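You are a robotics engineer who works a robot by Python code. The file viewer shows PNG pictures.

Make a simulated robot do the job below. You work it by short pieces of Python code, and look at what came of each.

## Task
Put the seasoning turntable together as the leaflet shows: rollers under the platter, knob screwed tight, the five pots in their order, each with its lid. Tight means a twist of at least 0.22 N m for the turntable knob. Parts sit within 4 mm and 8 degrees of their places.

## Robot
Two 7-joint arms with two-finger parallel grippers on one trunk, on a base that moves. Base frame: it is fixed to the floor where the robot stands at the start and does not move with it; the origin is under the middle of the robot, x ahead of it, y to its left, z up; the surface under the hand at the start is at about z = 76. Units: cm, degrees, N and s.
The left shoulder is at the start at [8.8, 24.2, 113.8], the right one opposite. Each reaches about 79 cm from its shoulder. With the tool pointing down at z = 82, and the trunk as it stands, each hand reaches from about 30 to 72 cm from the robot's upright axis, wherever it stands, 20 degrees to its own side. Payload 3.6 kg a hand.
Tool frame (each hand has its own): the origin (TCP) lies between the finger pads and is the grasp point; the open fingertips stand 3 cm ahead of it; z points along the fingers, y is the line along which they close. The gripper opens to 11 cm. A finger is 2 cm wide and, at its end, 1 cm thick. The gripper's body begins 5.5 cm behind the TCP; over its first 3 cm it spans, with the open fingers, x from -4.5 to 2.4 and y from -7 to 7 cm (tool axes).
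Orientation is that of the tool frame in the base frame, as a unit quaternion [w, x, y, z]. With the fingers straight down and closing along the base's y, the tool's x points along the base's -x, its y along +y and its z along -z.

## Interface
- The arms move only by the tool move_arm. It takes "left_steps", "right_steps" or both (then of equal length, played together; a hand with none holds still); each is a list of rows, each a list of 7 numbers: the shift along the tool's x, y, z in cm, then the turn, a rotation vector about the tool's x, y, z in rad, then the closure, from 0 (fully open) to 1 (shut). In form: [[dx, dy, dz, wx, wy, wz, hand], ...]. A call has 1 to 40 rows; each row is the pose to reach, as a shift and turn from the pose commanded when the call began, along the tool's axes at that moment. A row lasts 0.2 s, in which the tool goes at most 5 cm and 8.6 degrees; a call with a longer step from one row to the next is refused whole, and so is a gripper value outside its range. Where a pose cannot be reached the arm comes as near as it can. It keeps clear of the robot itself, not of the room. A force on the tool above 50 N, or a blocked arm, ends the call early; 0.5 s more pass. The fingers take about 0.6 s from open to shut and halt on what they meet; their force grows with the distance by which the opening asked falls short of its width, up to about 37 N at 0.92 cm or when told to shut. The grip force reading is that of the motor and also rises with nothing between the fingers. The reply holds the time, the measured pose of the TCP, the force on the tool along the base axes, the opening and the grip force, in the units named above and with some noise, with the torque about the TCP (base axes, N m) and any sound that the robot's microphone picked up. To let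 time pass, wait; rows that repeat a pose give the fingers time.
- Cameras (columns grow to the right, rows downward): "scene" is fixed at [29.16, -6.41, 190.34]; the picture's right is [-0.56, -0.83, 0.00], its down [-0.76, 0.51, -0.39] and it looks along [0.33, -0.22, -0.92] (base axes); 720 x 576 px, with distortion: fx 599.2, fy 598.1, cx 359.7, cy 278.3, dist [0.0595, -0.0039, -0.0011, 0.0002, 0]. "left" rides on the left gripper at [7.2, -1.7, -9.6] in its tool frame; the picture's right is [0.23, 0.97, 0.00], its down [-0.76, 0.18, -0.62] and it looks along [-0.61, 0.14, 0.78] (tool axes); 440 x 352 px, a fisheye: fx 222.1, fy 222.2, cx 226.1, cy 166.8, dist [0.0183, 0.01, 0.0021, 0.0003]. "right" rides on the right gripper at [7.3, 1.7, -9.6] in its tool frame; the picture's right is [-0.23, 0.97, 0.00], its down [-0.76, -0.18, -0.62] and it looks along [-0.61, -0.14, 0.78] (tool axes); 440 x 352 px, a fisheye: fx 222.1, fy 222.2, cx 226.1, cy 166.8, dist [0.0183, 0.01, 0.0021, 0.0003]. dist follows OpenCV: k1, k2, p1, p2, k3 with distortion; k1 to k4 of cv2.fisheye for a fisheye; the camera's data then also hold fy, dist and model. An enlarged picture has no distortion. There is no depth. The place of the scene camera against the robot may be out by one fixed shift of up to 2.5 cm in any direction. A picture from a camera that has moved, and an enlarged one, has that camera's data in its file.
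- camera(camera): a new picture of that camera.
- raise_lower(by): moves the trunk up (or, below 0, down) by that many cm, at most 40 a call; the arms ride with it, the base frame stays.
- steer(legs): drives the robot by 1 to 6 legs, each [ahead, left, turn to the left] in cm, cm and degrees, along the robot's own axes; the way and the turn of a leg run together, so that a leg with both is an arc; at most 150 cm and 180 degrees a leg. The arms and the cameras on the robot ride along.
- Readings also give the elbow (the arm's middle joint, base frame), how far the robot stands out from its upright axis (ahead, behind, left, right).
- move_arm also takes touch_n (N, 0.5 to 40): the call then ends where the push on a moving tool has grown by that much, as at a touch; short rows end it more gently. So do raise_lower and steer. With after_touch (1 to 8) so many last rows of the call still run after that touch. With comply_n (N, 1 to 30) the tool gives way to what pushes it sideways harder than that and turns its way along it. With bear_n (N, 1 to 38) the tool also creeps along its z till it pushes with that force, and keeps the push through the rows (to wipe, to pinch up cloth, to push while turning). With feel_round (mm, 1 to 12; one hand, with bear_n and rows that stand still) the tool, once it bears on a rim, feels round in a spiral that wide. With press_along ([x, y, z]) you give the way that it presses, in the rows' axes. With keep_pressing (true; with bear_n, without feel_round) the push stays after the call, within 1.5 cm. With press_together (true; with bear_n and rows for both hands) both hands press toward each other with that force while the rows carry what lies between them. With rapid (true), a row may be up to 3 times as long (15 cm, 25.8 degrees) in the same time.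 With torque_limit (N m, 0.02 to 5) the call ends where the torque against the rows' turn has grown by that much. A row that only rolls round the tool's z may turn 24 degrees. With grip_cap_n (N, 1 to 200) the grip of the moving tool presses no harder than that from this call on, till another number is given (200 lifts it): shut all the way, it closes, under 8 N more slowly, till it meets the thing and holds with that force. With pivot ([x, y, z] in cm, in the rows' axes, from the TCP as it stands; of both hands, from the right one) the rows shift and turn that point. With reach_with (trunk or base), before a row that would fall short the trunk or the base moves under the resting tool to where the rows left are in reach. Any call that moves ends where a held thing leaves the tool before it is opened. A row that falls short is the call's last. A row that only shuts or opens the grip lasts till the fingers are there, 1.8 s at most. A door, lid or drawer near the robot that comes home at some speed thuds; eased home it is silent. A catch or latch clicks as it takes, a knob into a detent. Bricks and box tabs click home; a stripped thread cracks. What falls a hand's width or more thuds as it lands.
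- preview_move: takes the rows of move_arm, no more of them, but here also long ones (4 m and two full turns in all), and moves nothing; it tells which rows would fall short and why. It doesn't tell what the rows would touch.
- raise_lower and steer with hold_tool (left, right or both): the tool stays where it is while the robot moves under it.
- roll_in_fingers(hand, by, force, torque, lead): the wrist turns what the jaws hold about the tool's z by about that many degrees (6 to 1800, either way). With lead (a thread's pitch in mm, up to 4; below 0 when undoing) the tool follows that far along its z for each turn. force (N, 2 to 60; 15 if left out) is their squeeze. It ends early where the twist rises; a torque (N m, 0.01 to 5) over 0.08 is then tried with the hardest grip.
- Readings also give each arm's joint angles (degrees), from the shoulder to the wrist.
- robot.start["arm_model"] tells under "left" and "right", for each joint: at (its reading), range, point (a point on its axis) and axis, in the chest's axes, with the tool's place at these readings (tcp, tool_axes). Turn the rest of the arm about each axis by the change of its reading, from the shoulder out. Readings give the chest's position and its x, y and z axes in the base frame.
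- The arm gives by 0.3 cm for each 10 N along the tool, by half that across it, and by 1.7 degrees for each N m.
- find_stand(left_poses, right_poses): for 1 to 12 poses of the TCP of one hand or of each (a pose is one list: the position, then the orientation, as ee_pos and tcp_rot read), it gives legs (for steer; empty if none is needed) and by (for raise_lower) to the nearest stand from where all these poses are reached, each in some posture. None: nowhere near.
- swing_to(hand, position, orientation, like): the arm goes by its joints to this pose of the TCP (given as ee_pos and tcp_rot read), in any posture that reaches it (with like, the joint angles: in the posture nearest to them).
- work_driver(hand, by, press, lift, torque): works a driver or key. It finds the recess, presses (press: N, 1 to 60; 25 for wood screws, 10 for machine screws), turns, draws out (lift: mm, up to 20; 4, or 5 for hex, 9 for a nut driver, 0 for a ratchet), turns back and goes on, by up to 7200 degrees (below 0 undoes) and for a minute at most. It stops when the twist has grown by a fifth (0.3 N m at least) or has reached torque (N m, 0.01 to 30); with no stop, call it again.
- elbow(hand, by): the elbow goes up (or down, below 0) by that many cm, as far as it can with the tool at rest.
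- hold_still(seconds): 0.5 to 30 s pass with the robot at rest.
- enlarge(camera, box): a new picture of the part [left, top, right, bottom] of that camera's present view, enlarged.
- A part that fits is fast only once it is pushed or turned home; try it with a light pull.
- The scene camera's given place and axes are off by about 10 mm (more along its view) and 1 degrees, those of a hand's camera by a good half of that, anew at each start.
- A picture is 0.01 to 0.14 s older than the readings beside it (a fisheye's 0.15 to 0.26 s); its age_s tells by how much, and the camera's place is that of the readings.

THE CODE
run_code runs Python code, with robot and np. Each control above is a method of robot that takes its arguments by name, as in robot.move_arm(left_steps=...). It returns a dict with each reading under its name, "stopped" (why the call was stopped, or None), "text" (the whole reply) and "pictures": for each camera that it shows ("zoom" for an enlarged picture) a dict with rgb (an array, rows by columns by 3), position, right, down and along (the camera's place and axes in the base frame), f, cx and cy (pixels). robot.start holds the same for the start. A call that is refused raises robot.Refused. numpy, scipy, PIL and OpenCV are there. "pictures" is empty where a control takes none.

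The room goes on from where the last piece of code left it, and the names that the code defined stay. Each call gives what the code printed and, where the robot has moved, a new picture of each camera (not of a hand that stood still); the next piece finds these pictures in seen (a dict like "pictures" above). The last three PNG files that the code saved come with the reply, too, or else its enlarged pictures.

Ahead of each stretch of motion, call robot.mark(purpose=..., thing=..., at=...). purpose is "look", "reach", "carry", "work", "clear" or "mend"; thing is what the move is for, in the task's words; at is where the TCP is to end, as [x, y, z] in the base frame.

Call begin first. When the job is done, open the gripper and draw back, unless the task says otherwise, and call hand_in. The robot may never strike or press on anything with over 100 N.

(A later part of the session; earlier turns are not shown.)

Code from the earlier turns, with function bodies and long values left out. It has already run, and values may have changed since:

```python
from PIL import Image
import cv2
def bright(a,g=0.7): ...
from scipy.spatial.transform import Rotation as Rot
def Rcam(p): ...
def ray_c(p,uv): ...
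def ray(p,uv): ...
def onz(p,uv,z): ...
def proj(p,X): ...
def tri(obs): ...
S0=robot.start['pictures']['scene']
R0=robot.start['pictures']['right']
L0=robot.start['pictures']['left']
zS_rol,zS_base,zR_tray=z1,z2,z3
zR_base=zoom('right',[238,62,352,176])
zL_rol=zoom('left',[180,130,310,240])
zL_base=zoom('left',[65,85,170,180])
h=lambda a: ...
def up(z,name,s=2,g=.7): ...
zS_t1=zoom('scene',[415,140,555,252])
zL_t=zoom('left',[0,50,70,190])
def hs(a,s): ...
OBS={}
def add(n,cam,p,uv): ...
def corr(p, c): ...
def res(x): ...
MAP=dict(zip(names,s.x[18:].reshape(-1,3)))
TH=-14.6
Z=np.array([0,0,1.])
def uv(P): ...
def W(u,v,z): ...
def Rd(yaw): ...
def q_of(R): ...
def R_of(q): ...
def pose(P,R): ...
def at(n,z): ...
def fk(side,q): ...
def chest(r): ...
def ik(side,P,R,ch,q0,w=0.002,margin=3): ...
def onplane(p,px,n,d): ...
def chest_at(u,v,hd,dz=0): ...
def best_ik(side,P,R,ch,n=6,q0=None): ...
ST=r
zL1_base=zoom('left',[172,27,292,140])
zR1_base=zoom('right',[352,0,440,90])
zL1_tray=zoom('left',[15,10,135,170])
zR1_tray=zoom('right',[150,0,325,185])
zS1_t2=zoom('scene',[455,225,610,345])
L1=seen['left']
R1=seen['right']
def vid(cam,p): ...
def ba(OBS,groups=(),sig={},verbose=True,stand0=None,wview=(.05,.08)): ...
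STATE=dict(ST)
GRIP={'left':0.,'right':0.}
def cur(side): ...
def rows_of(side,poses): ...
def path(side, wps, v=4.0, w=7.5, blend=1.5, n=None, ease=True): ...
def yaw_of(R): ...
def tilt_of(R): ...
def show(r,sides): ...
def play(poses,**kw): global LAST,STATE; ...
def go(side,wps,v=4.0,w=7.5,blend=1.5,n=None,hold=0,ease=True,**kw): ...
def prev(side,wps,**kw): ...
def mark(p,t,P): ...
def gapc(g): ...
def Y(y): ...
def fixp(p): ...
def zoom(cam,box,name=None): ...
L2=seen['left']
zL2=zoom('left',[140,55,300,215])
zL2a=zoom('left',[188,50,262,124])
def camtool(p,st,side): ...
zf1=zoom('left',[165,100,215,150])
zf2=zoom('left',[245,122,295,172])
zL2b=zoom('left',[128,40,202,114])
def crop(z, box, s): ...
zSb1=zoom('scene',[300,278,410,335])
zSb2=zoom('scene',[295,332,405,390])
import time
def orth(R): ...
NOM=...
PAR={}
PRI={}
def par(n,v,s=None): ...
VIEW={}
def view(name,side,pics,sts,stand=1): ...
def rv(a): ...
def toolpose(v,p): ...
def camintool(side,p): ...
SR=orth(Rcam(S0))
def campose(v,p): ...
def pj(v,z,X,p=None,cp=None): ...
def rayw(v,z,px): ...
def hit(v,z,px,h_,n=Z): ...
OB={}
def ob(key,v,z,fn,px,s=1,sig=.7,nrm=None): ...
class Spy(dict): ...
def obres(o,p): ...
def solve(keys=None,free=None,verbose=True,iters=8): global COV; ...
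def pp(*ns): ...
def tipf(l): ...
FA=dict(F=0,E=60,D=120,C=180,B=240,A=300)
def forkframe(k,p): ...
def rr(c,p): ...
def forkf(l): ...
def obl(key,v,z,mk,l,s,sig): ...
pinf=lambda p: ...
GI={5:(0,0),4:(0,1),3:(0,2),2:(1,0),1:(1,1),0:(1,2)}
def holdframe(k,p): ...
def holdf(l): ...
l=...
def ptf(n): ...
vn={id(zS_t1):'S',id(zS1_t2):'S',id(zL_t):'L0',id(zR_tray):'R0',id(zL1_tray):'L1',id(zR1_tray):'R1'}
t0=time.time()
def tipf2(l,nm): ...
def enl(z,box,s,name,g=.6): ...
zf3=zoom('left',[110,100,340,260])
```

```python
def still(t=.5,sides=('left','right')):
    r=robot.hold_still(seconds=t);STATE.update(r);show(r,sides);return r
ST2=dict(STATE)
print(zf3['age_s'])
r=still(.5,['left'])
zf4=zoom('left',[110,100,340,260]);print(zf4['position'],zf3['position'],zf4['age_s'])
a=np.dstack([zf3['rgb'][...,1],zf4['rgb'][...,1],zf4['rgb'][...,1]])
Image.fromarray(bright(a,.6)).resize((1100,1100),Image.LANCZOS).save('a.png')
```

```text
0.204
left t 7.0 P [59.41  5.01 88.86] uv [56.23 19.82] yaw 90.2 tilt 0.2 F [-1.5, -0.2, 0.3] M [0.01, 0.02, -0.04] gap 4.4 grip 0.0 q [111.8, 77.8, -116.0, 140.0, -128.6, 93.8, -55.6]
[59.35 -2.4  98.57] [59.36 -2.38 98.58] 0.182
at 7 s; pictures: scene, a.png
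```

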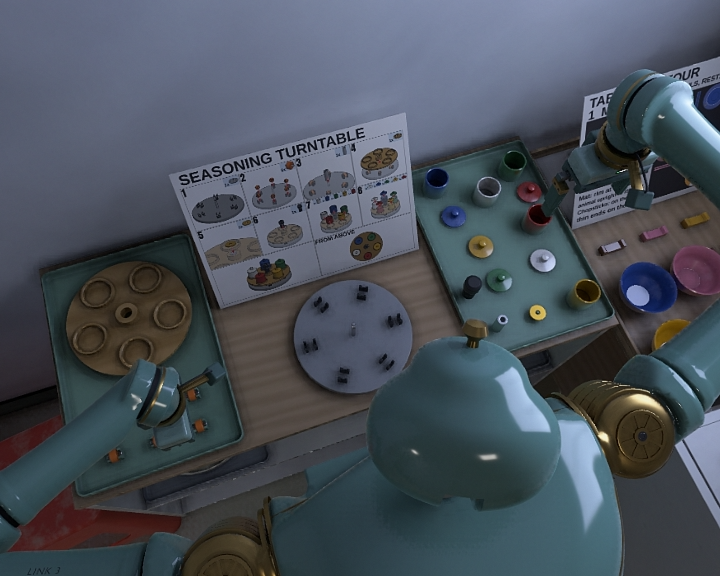

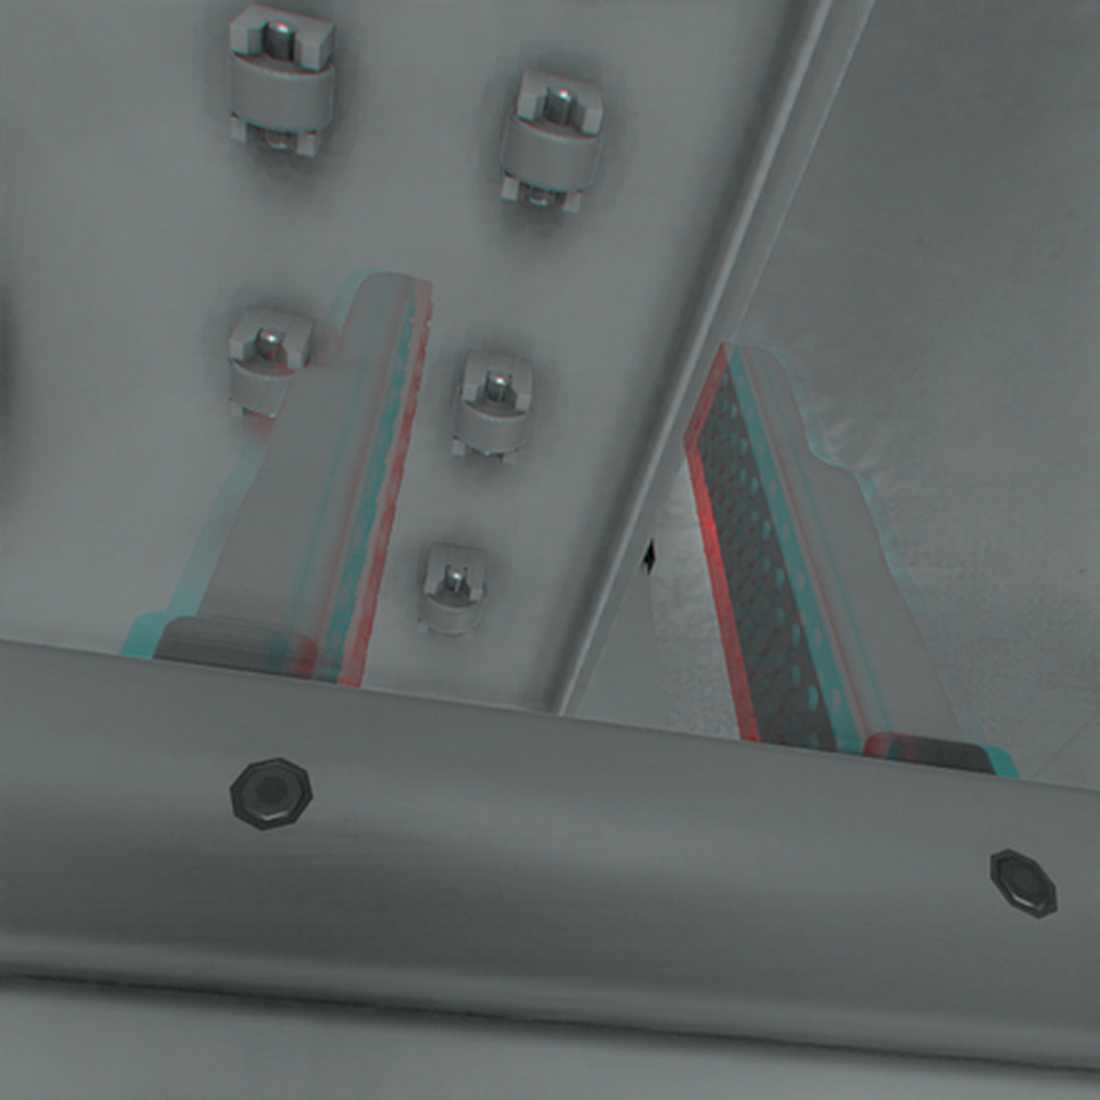

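```python
def gray(z): return cv2.cvtColor(z['rgb'],cv2.COLOR_RGB2GRAY).astype(np.float32)
def track(za,zb,px,win=31):
    a=gray(za);b=gray(zb);lo,hi=np.percentile(a,[.5,99.5]);f=lambda x:np.clip((x-lo)/(hi-lo)*255,0,255).astype(np.uint8)
    p0=np.array(px,np.float32).reshape(-1,1,2)
    p1,st,er=cv2.calcOpticalFlowPyrLK(f(a),f(b),p0,None,winSize=(win,win),maxLevel=2)
    return p1[:,0].astype(float)
for key,zo,box in [('h5',zL2a,[188,50,262,124]),('h2',zL2b,[128,40,202,114]),('h43',zL2,[140,55,300,215])]:
    zn=zoom('left',box);n=track(zo,zn,OB[key]['px']);d=np.median(n-OB[key]['px'],0);print(key,d,np.std(n-OB[key]['px'],0));OB[key]['px']+=d
view('L2','left',[zf3,zf4],[ST2,STATE])
zn=zoom('right',[150,0,325,185]);ks=[k for k in OB if OB[k]['v']=='R1' and k!='pinR1']
d=np.array([track(zR1_tray,zn,OB[k]['px'])[0]-OB[k]['px'][0] for k in ks]);print('R1 shift',d.mean(0),d.std(0))
zf1=zoom('left',[165,100,215,150]);up(zf1,'a.png',1.5,.6)
zf2=zoom('left',[245,122,295,172]);up(zf2,'b.png',1.5,.6)
```

```text
h5 [0.21 2.86] [0.19 0.2 ]
h2 [1.22 2.75] [0.17 0.26]
h43 [0.22 0.47] [0.2  0.21]
R1 shift [ 2.25 -2.45] [0.35 0.97]
at 7 s; pictures: a.png, b.png
```

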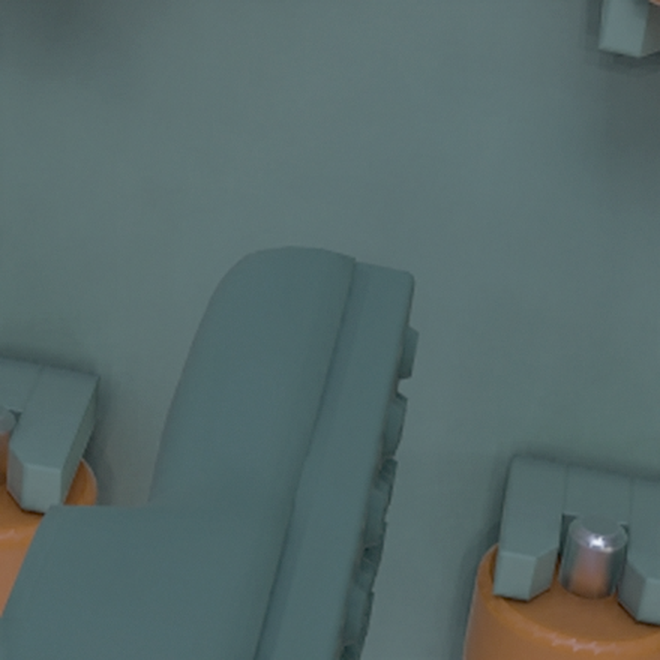

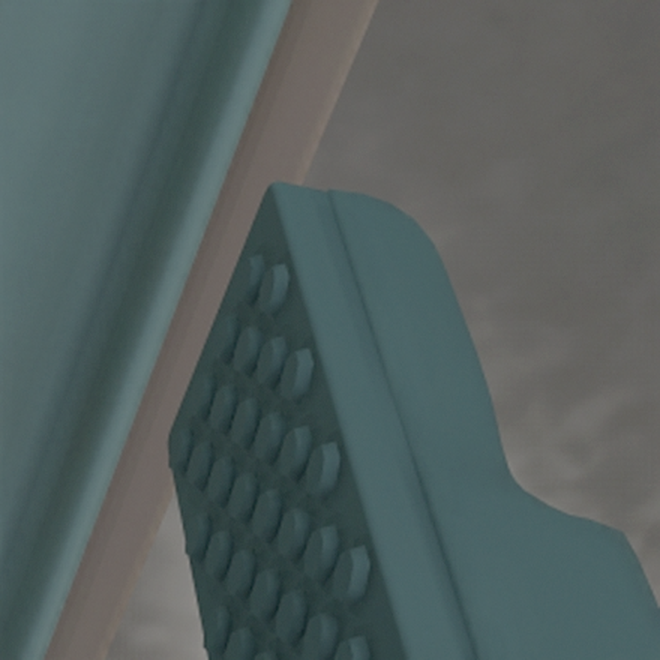

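```python
ob('tl1','left',zf1,tipf([(1,-1,4.4)]),[(415,273)],1.5,1.5);ob('tl2','left',zf2,tipf([(1,1,4.4),(-1,1,4.4)]),[(272,181),(168,439)],1.5,1.5)
ob('tl4','left',zL_rol,tipf([(1,1,11),(-1,1,11)]),[(340+345/4,60+72/4),(340+191/4,60+347/4)],1,1.5)
ob('tl3','left',zL_base,tipf([(1,-1,11),(-1,-1,11)]),[(280+303/4,150+84/4),(280+303/4,150+412/4)],1,1.2)
view('R2','right',[zn,robot.camera(camera='right')['pictures']['right']],[ST2,STATE])
for k in ks:
    ob(k+'n','R2',zn,OB[k]['fn'],track(zR1_tray,zn,OB[k]['px']),1,OB[k]['sig']);OB.pop(k)
zn2=zoom('right',[352,0,440,90]);ob('pinR2','R2',zn2,pinf,track(zR1_base,zn2,OB['pinR1']['px']),1,1.5);OB.pop('pinR1')
PRI['v_L1']=(np.zeros(6),np.array([.25,.25,.1,.25,.25,.25]))
solve();pp('scene','left','right','stand0','tip','disc','fk','pin','grid','hold','potz','lidz','v_L1','v_L2','v_R2')
def overlay(v,z,polys,s=2,g=.6,name='a.png',col=(255,0,0)):
    a=np.array(Image.fromarray(bright(z['rgb'],g)).resize((int(z['rgb'].shape[1]*s),int(z['rgb'].shape[0]*s)),Image.LANCZOS))
    for X in polys:
        px=(pj(v,z,X)+.5)*s-.5
        if len(px)==1: cv2.drawMarker(a,tuple(int(round(c)) for c in px[0]),col,cv2.MARKER_CROSS,12,1)
        else: cv2.polylines(a,[np.round(px*16).astype(np.int32)],False,col,1,cv2.LINE_AA,4)
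    Image.fromarray(a).save(name)
def forkpoly(k,top=1):
    return [forkf([(k,a,1,top),(k,b,1,top),(k,b,-1,top),(k,a,-1,top),(k,a,1,top)])(PAR) for a,b in (('i','o'),('-i','-o'))]
allf=lambda:sum([forkpoly(k,t) for k in FA for t in (1,0)],[])
overlay('L1',zL1_base,allf(),2.5);overlay('R0',zR_base,allf(),2.5,name='b.png');overlay('R2',zn2,allf(),2.5,name='c.png')
```

```text
rms>1.5: {'pot_rR0328': 2.0, 'knobS896': 1.7}
scene [0.468, -0.879, 2.239, -0.273, 1.086, -0.597] +- [0.19, 0.23, 0.18, 0.11, 0.09, 0.08]
left [-0.206, -0.311, -0.119, -0.628, 0.191, 0.261] +- [0.03, 0.04, 0.07, 0.12, 0.11, 0.08]
right [-0.65, 0.345, 0.36, -0.187, -0.019, -0.523] +- [0.06, 0.05, 0.06, 0.17, 0.18, 0.11]
stand0 [0.078, 0.079, -0.024] +- [0.13, 0.16, 0.13]
tip [0.954, 2.998, 0.092] +- [0.01, 0.03, 0.02]
disc [58.883, -28.124, 77.52, 14.218, 8.51] +- [0.06, 0.07, 0.17, 0.09, 0.02]
fk [0.677, 1.167, 0.895, 1.795] +- [0.0, 0.0, 0.0, 0.03]
pin [6.359] +- [0.06]
grid [59.683, 4.444, 78.207, -14.132, 6.007, 7.5] +- [0.04, 0.06, 0.1, 0.09, 0.02, 0.02]
hold [1.803] +- [0.03]
potz [81.135] +- [0.15]
lidz [78.865] +- [0.16]
v_L1 [-0.227, 0.248, -0.038, 0.075, 0.024, 0.28] +- [0.13, 0.11, 0.08, 0.16, 0.2, 0.12]
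v_L2 [0.006, -0.006, 0.003, 0.039, -0.022, -0.015] +- [0.03, 0.03, 0.03, 0.06, 0.06, 0.05]
v_R2 [-0.002, 0.002, 0.01, 0.011, -0.001, 0.019] +- [0.03, 0.03, 0.03, 0.06, 0.06, 0.06]
at 7 s; pictures: a.png, b.png, c.png
```

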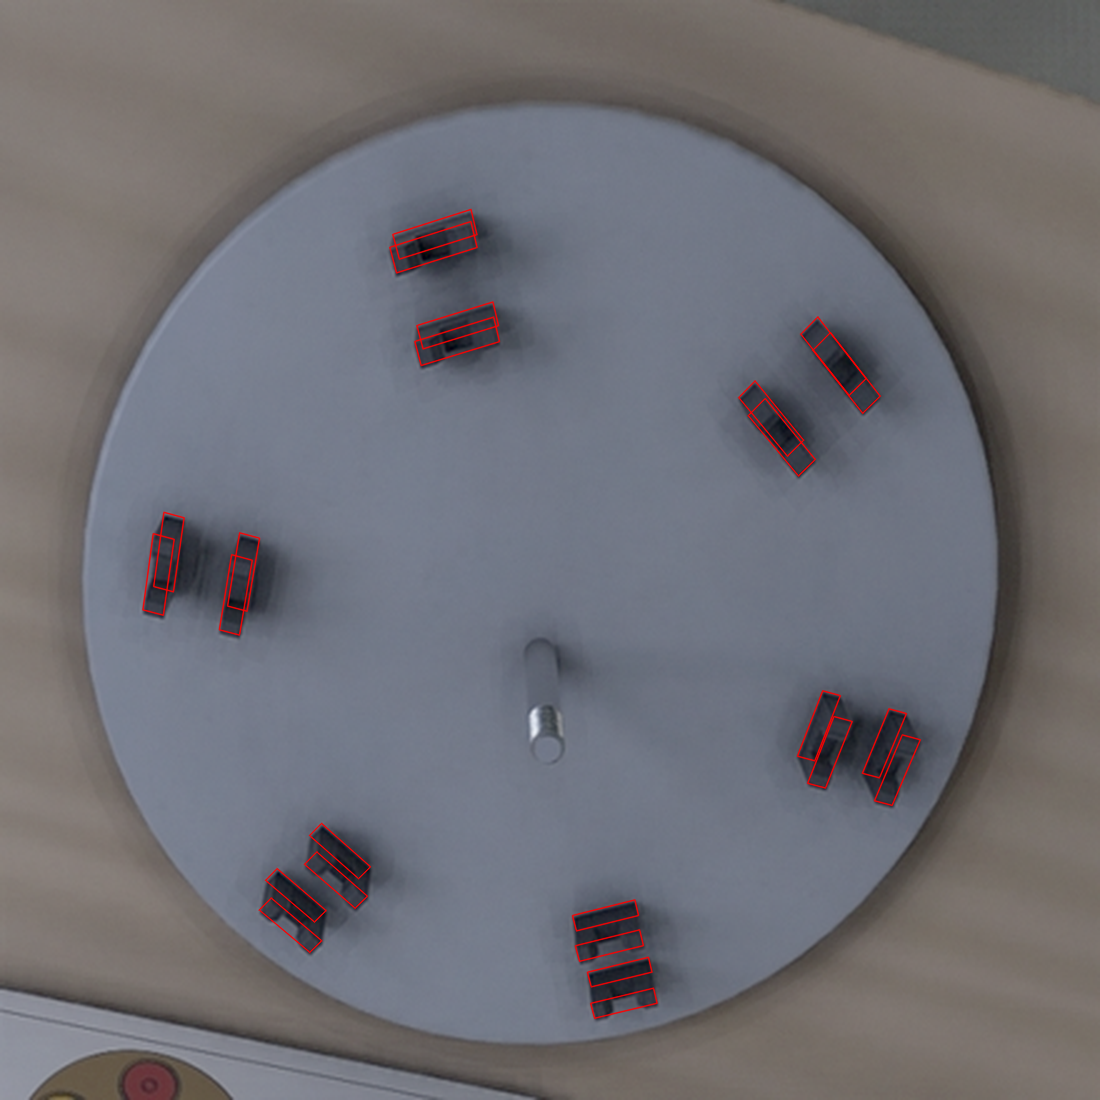

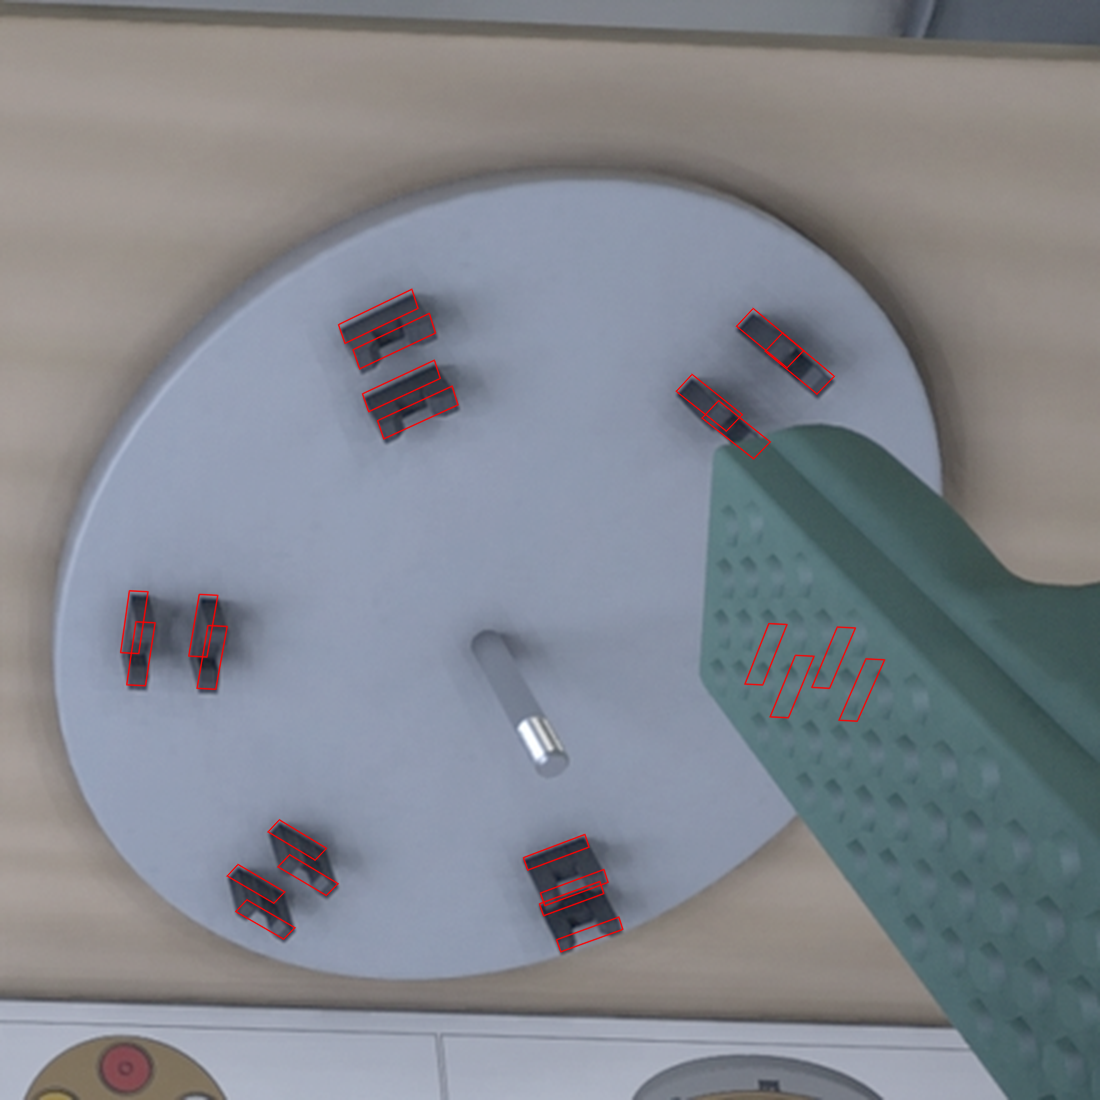

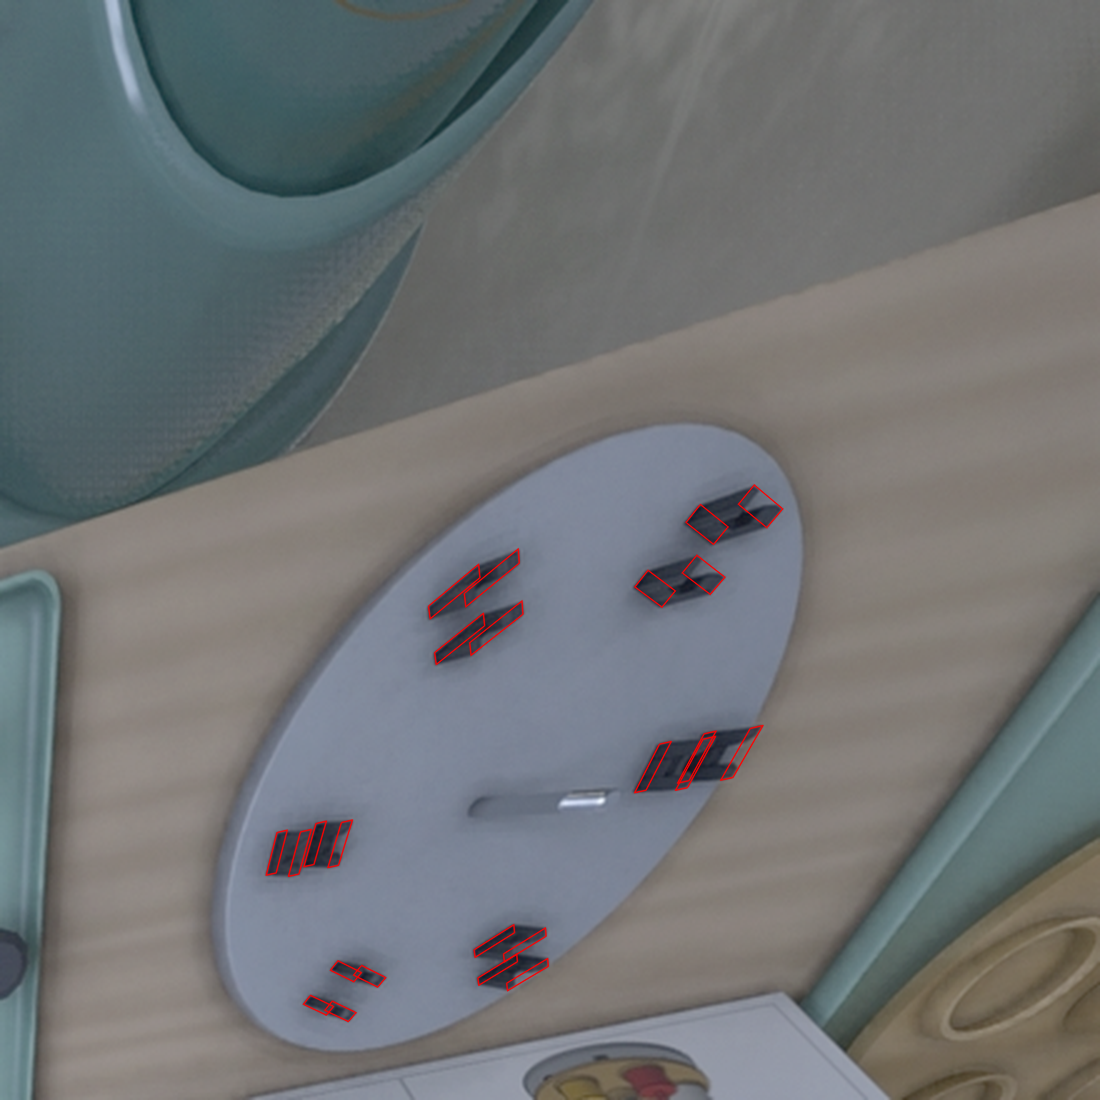

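```python
from scipy.spatial import ConvexHull
from scipy.ndimage import map_coordinates,gaussian_filter
def chan(z,kind):
    a=z['rgb'].astype(float)
    s=a.sum(2)+30
    im={'gray':lambda:np.log(s)*100,'dark':lambda:-np.log(s)*100,'orange':lambda:(a[...,0]-a[...,2])/s*300,'red':lambda:(a[...,0]-a[...,1])/s*300,'blue':lambda:(a[...,2]-a[...,1])/s*300,'green':lambda:(2*a[...,1]-a[...,0]-a[...,2])/s*300,'yellow':lambda:(a[...,0]+a[...,1]-2*a[...,2])/s*200}[kind]()
    return gaussian_filter(im,.8)
def search(im,px,n,rad,pol=1,thr=3):
    # strongest fall (pol=1: high inside) along the outward normal
    t=np.arange(-rad-1,rad+1.01,.25);pts=px[:,None,:]+t[None,:,None]*n[:,None,:]
    tg=np.c_[-n[:,1],n[:,0]]
    pr=sum(map_coordinates(im,[(pts+k*tg[:,None,:])[...,1],(pts+k*tg[:,None,:])[...,0]],order=1,mode='nearest') for k in(-1,0,1))/3
    g=(pr[:,:-8]-pr[:,8:])/2;g=np.abs(g) if pol==0 else g*pol;tt=t[4:-4]
    j=g.argmax(1);ok=(g.max(1)>thr)&(j>0)&(j<len(tt)-1)
    ok&=(px[:,0]>3)&(px[:,1]>3)&(px[:,0]<im.shape[1]-4)&(px[:,1]<im.shape[0]-4)
    return px+tt[j][:,None]*n,ok
def sil(key,v,z,fn,kind,rad=6,step=4,pol=1,thr=3,keep=None,sig=.7):
    X=fn(PAR);px=pj(v,z,X);hv=ConvexHull(px).vertices;a=hv;b=np.roll(hv,-1)
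    L=np.linalg.norm(px[b]-px[a],axis=1);cum=np.r_[0,np.cumsum(L)];s=np.arange(0,cum[-1],step)
    k=np.searchsorted(cum,s,side='right')-1;t=(s-cum[k])/L[k];ia=a[k];ib=b[k]
    d=(px[ib]-px[ia])/L[k][:,None];n=np.c_[d[:,1],-d[:,0]]
    Xs=X[ia]*(1-t[:,None])+X[ib]*t[:,None];p0=pj(v,z,Xs)
    q,ok=search(chan(z,kind),p0,n,rad,pol,thr)
    if keep is not None: ok&=keep(p0,n,Xs)
    ia,ib,t=ia[ok],ib[ok],t[ok][:,None]
    def f(p): X=fn(p);return X[ia]*(1-t)+X[ib]*t
    if ok.sum()<3: OB.pop(key,None);return 0
    ob(key,v,z,f,q[ok],1,sig*max(1,np.sqrt(ok.sum()/12)),n[ok]);return int(ok.sum())
def dots(keys,z,s=2,g=.6,name='a.png',extra=[]):
    a=np.array(Image.fromarray(bright(z['rgb'],g)).resize((int(z['rgb'].shape[1]*s),int(z['rgb'].shape[0]*s)),Image.LANCZOS))
    for k in keys:
        if k not in OB: continue
        o=OB[k]
        for q in (o['px']+.5)*s-.5: cv2.circle(a,tuple(np.round(q*16).astype(int).tolist()),30,(0,255,0),-1,cv2.LINE_AA,4)
        for q in (pj(o['v'],o['z'],o['fn'](PAR))+.5)*s-.5: cv2.circle(a,tuple(np.round(q*16).astype(int).tolist()),16,(255,0,0),-1,cv2.LINE_AA,4)
    for v,X in extra:
        px=(pj(v,z,X)+.5)*s-.5;cv2.polylines(a,[np.round(px*16).astype(np.int32)],False,(0,255,255),1,cv2.LINE_AA,4)
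    Image.fromarray(a).save(name)
ANG=np.linspace(0,2*np.pi,72,endpoint=False);CA,SA=np.cos(ANG)[:,None],np.sin(ANG)[:,None]
def rev(o,ax,prof):
    e1=np.cross(ax,[.3,.9,.2]);e1/=np.linalg.norm(e1);e2=np.cross(ax,e1)
    return np.vstack([o+ax*h_+r_*(CA*e1+SA*e2) for r_,h_ in prof])
par('rsh',[1.1,.6,-.5])
def rolprof(p): r_,w_=p['rsh'][:2];return [(r_-.06,-w_),(r_,-w_+.06),(r_,w_-.06),(r_-.06,w_)]
for k in range(6): par('rax%d'%k,[0.],.06)
def rolH(k):
    def f(p):
        o,eu,ev=holdframe(k,p);return rev(o+Z*p['rsh'][2]+ev*p['rax%d'%k][0],ev,rolprof(p))
    return f
zL2a=zoom('left',[188,50,262,124]);zL2b=zoom('left',[128,40,202,114]);zL2=zoom('left',[140,55,300,215])
def upper(p0,n,X): return X[:,2]>PAR['grid'][2]+PAR['rsh'][2]-.15
for it in range(2):
    sil('r5','L2',zL2a,rolH(5),'orange',8-3*it,keep=upper);sil('r2','L2',zL2b,rolH(2),'orange',8-3*it,keep=upper)
    for k in(3,4): sil('r%d'%k,'L2',zL2,rolH(k),'orange',5-2*it,3,keep=upper)
    for k in range(6): sil('rS%d'%k,'S',zS_rol,rolH(k),'orange',5-2*it,3,keep=upper)
    solve(verbose=it)
pp('rsh','grid',*['rax%d'%k for k in range(6)])
dots(['r5'],zL2a);dots(['rS%d'%k for k in range(6)],zS_rol,name='b.png')
```

```text
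rms>1.5: {'pot_rR0328': 2.0, 'lid_bR0328': 1.5, 'knobS896': 1.6}
rsh [1.083, 0.558, -0.67] +- [0.0, 0.01, 0.02]
grid [59.667, 4.407, 78.273, -14.124, 6.006, 7.488] +- [0.04, 0.06, 0.1, 0.08, 0.02, 0.02]
rax0 [0.063] +- [0.01]
rax1 [0.059] +- [0.01]
rax2 [0.053] +- [0.01]
rax3 [0.065] +- [0.01]
rax4 [0.057] +- [0.01]
rax5 [0.051] +- [0.01]
at 7 s; pictures: a.png, b.png
```

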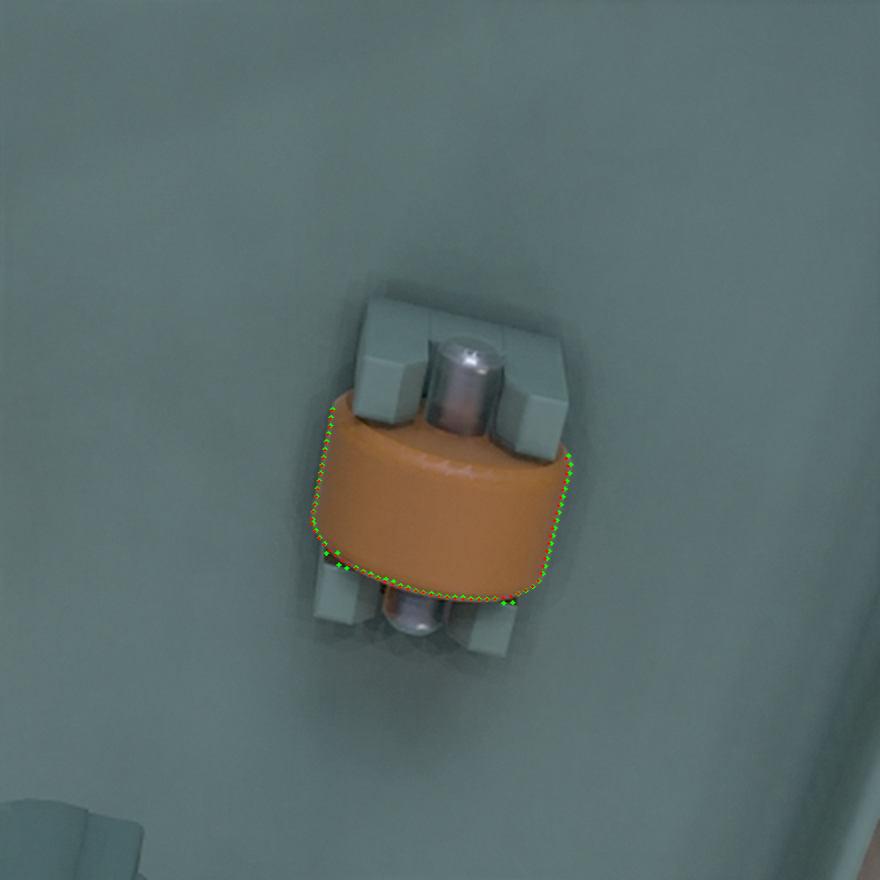

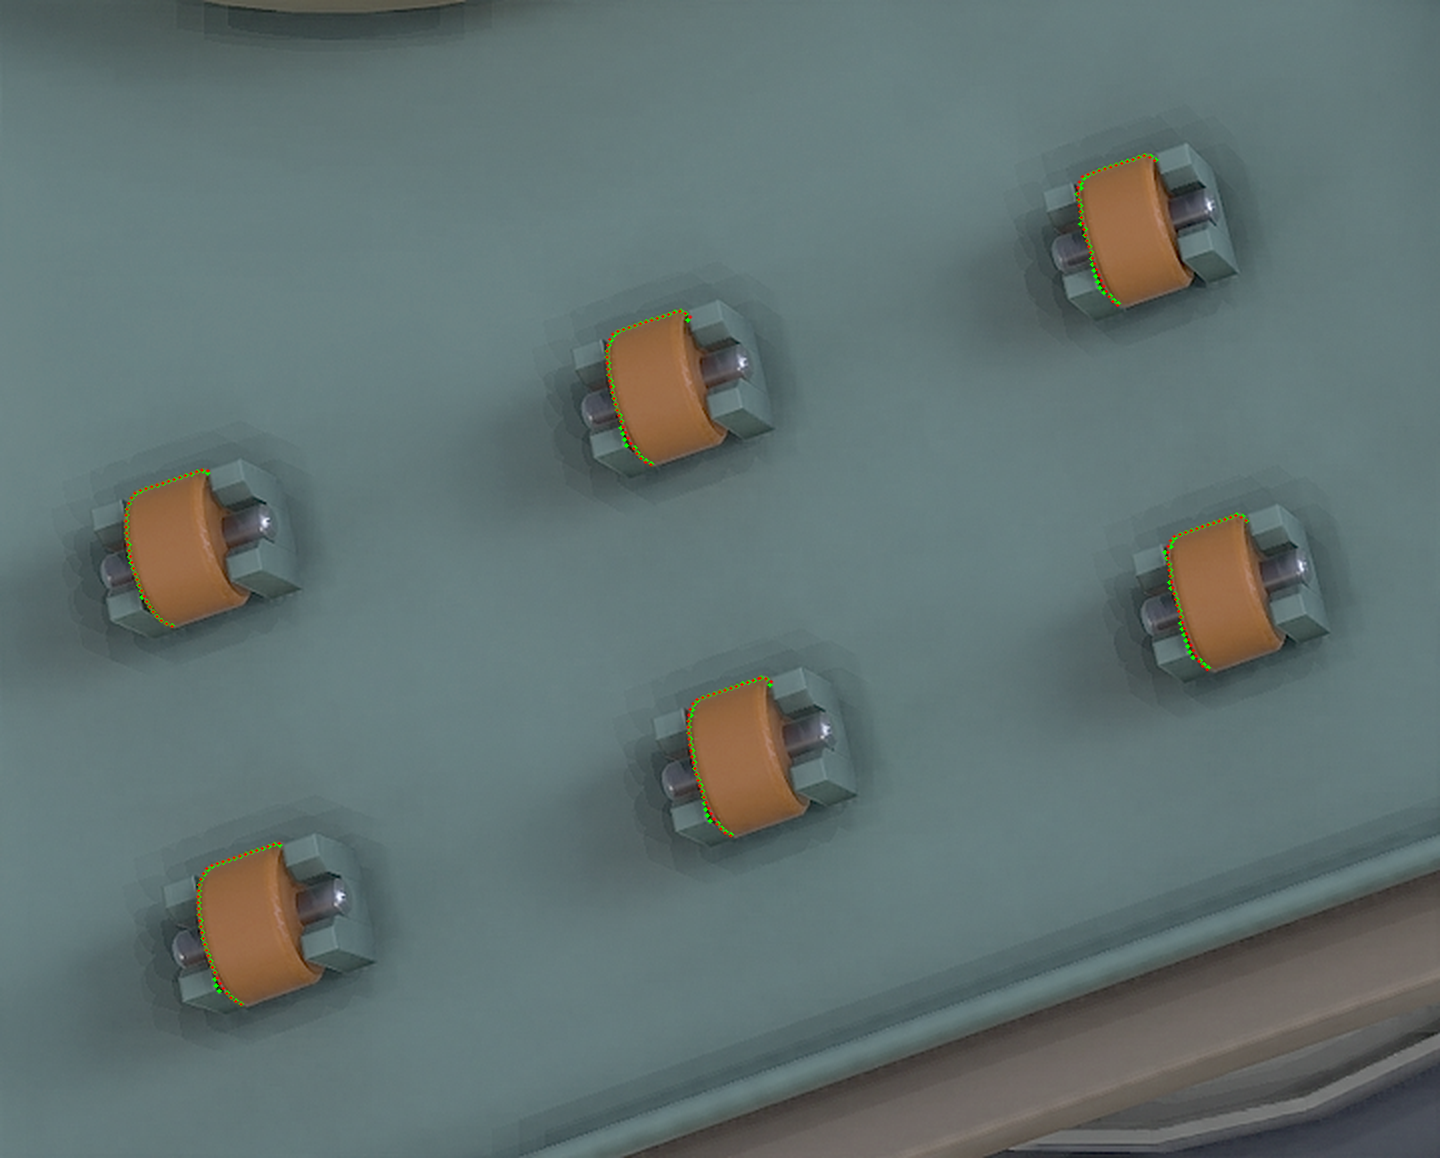

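```python
PAR['rsh'][:]=[1.09,.6,-.62];PRI['rsh']=(PAR['rsh'].copy(),np.array([.02,.005,.05]))
solve();pp('rsh','grid','rax5','left')
EST={}
def cur(side):
    if side in EST: return toolpose(EST[side],PAR)
    return np.array(STATE[side+'_ee_pos'],float),R_of(STATE[side+'_tcp_rot'])
def play(poses,**kw):
    global LAST
    rows={s+'_steps':rows_of(s,p) for s,p in poses.items()}
    r=robot.move_arm(**rows,**kw)
    STATE.update(r);LAST=r
    for s,p in poses.items(): GRIP[s]=p[-1][2];EST.pop(s,None)
    show(r,list(poses));return r
def path2(side,wps,grip=None,at=0.,**kw):
    p=path(side,[(a[0],a[1]) for a in wps],**kw)
    if grip is not None: p=[(P,R,grip if i>=at*(len(p)-1) else g) for i,(P,R,g) in enumerate(p)]
    return p
def go(side,wps,grip=None,at=0.,v=4.0,w=7.5,blend=1.5,n=None,hold=0,ease=True,**kw):
    p=path2(side,wps,grip,at,v=v,w=w,blend=blend,n=n,ease=ease);p+=[p[-1]]*hold
    return play({side:p},**kw)
def newview(name,side):
    p=robot.camera(camera=side)['pictures'][side];view(name,side,[p],[STATE]);EST[side]=name;return p
def boxat(side,v,X,half=37):
    # box of the fisheye picture round a point
    P,R=campose(v,PAR);p=dict(L0 if side=='left' else R0);p['position']=P;p['right'],p['down'],p['along']=R.T
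    c=proj(p,X)[0];c=np.clip(c,half,[440-half,352-half]);return [c[0]-half,c[1]-half,c[0]+half,c[1]+half]
EST['left']='L2'
def rolgrasp(k):
    o,eu,ev=holdframe(k,PAR);return o+Z*(PAR['rsh'][2]+2.35),Rd(PAR['grid'][3]+90)
P,R=rolgrasp(5);print(P)
mark('reach','roller',P)
r=go('left',[(P+Z*4,R),(P,R)],v=2.5,hold=2)
newview('L3','left');zL3=zoom('left',boxat('left','L3',P-Z*2.3,45))
def holdpoly(k): return [holdf([(k,a,1,1),(k,b,1,1),(k,b,-1,1),(k,a,-1,1),(k,a,1,1)])(PAR) for a,b in (('i','o'),('-i','-o'))]
overlay('L3',zL3,holdpoly(5),2.5)
```

```text
rms>1.5: {'pot_rR0328': 2.0, 'knobS896': 1.6}
rsh [1.082, 0.588, -0.669] +- [0.0, 0.0, 0.02]
grid [59.672, 4.423, 78.236, -14.121, 6.013, 7.496] +- [0.04, 0.06, 0.1, 0.08, 0.01, 0.02]
rax5 [0.024] +- [0.01]
left [-0.196, -0.281, -0.1, -0.507, 0.155, 0.24] +- [0.03, 0.03, 0.07, 0.09, 0.1, 0.08]
[59.67  4.42 79.92]
left t 8.7 P [59.69  4.49 79.95] uv [56.63 19.39] yaw 90.6 tilt 0.0 F [0.1, 0.0, -1.1] M [-0.03, -0.01, 0.01] gap 4.4 grip 0.1 q [98.4, 70.5, -121.7, 132.3, -137.3, 78.0, -44.3]
  >> None ["left joints allow a turn about the tool's z of: [130.0, -230.0]"]
at 9 s; pictures: scene, left, a.png
```

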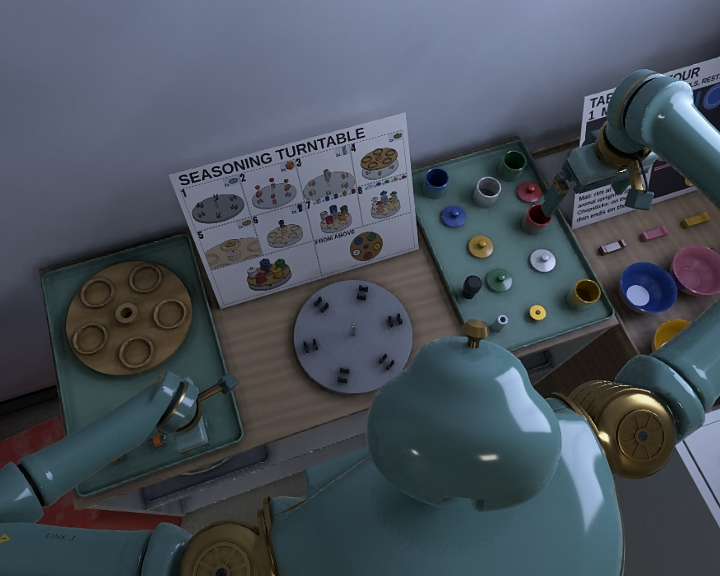

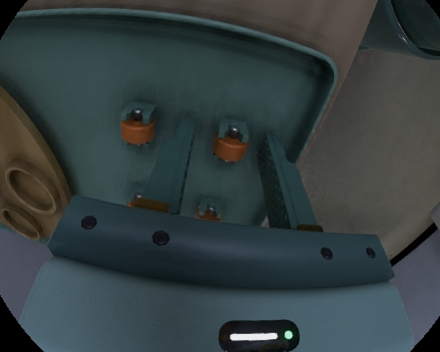

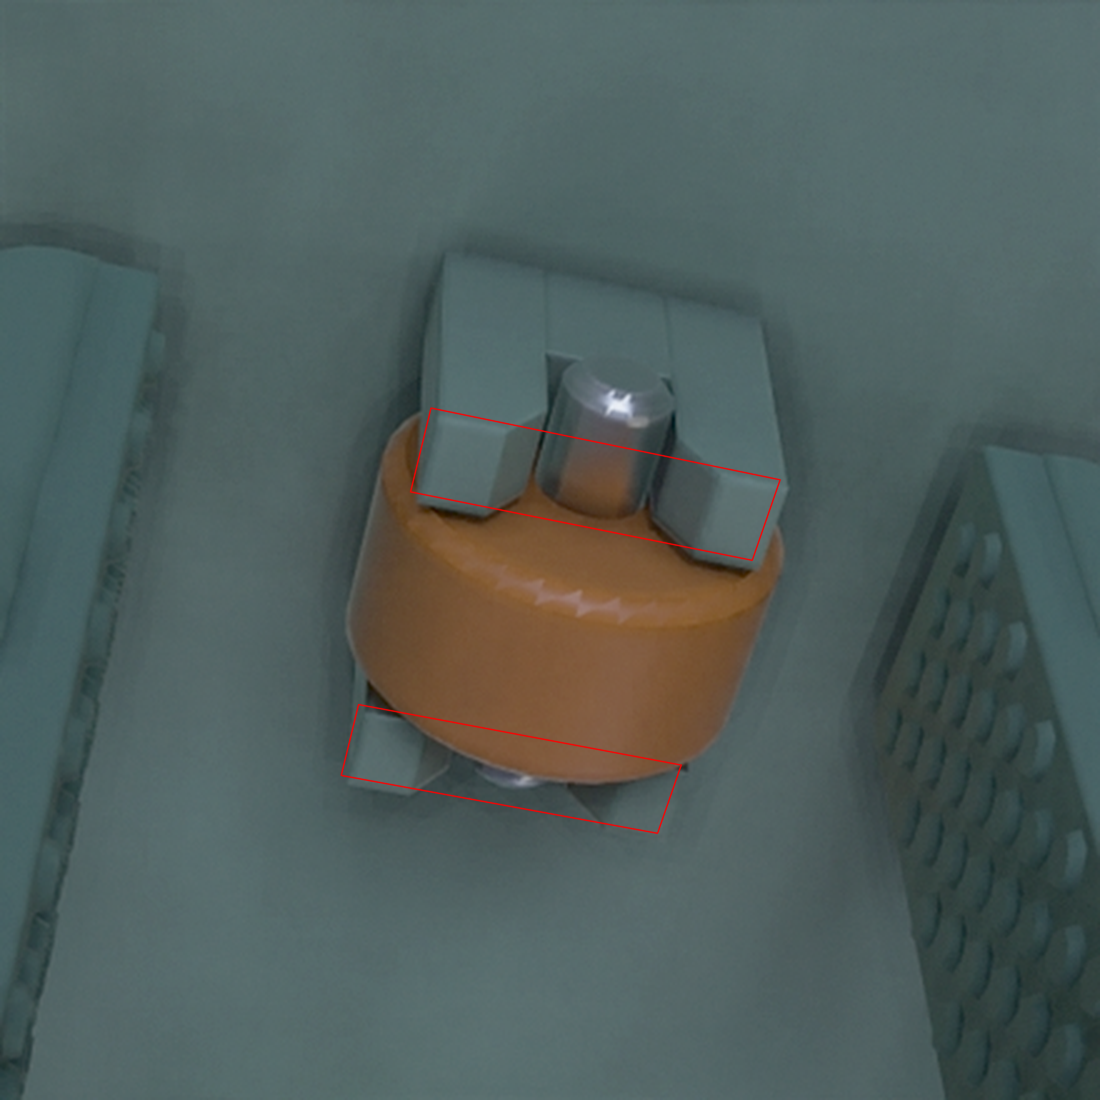

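```python
obl('h5b','L3',zL3,holdf,[(5,'-o',1,1,(434,415)),(5,'-i',1,1,(417,501)),(5,'-o',-1,1,(788,488)),(5,'-i',-1,1,(759,570)),(5,'o',1,1,(347,784)),(5,'i',1,1,(364,712)),(5,'-o',1,0,(446,250)),(5,'-o',-1,0,(762,319))],2.5,1.2)
sil('r5b','L3',zL3,rolH(5),'orange',6,keep=upper)
solve();pp('rsh','grid','left','disc','v_L3')
def intool(v,X): P,R=toolpose(v,PAR);return (np.array(X)-P)@R
print('roller in tool',intool('L3',rolH(5)(PAR).mean(0)))
FY=dict(F=0,C=0,E=60,B=60,D=120,A=120)
def forkpose(k,off=(0,0,2.35)):
    o,er,et=forkframe(k,PAR);R=Rd(PAR['disc'][3]+FY[k]);c=o+Z*(PAR['fk'][3]+PAR['rsh'][2]);return c-R@np.array(off),R
P0,R0_=cur('left')
r=go('left',[(P0,R0_)],grip=1,grip_cap_n=12)
P,R=forkpose('E')
mark('carry','roller',P)
P0,R0_=cur('left')
r=go('left',[(P0+Z*3.5,R0_),(P0+Z*6.5+(P-P0)*.15,R0_),(P+Z*6+(P0-P)*.15,R),(P+Z*3.5,R)],v=3,blend=1.,hold=2)
newview('E1','left');zE1=zoom('left',boxat('left','E1',P-Z*.3,50))
overlay('E1',zE1,forkpoly('E')+forkpoly('E',0),2.5)
```

```text
rms>1.5: {'pot_rR0328': 2.0, 'knobS896': 1.6}
rsh [1.077, 0.589, -0.644] +- [0.0, 0.0, 0.02]
grid [59.657, 4.433, 78.255, -14.113, 6.009, 7.491] +- [0.03, 0.05, 0.09, 0.08, 0.01, 0.02]
left [-0.19, -0.286, -0.105, -0.529, 0.134, 0.228] +- [0.03, 0.03, 0.07, 0.09, 0.1, 0.08]
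disc [58.865, -28.17, 77.505, 14.198, 8.514] +- [0.06, 0.06, 0.17, 0.08, 0.02]
v_L3 [0.038, -0.022, -0.016, -0.005, -0.036, -0.02] +- [0.03, 0.03, 0.04, 0.08, 0.08, 0.08]
roller in tool [0.01 0.09 2.33]
left t 11.0 P [59.69  4.52 79.99] uv [56.62 19.42] yaw 90.6 tilt 0.3 F [-1.0, 0.8, 0.5] M [0.03, 0.03, -0.01] gap 2.08 grip 11.0 q [98.3, 70.8, -121.6, 132.4, -137.3, 77.9, -44.4]
  >> None ["left joints allow a turn about the tool's z of: [130.0, -230.0]"]
left t 14.0 P [ 61.3  -19.97  84.53] uv [64.35 -3.87] yaw 88.9 tilt 0.3 F [0.3, 0.1, 0.5] M [-0.02, 0.01, 0.0] gap 2.08 grip 10.3 q [98.9, 23.9, -106.8, 112.2, -124.6, 88.8, -27.9]
  >> None ["left joints allow a turn about the tool's z of: [150.0, -230.0]"]
at 14 s; pictures: scene, left, a.png
```

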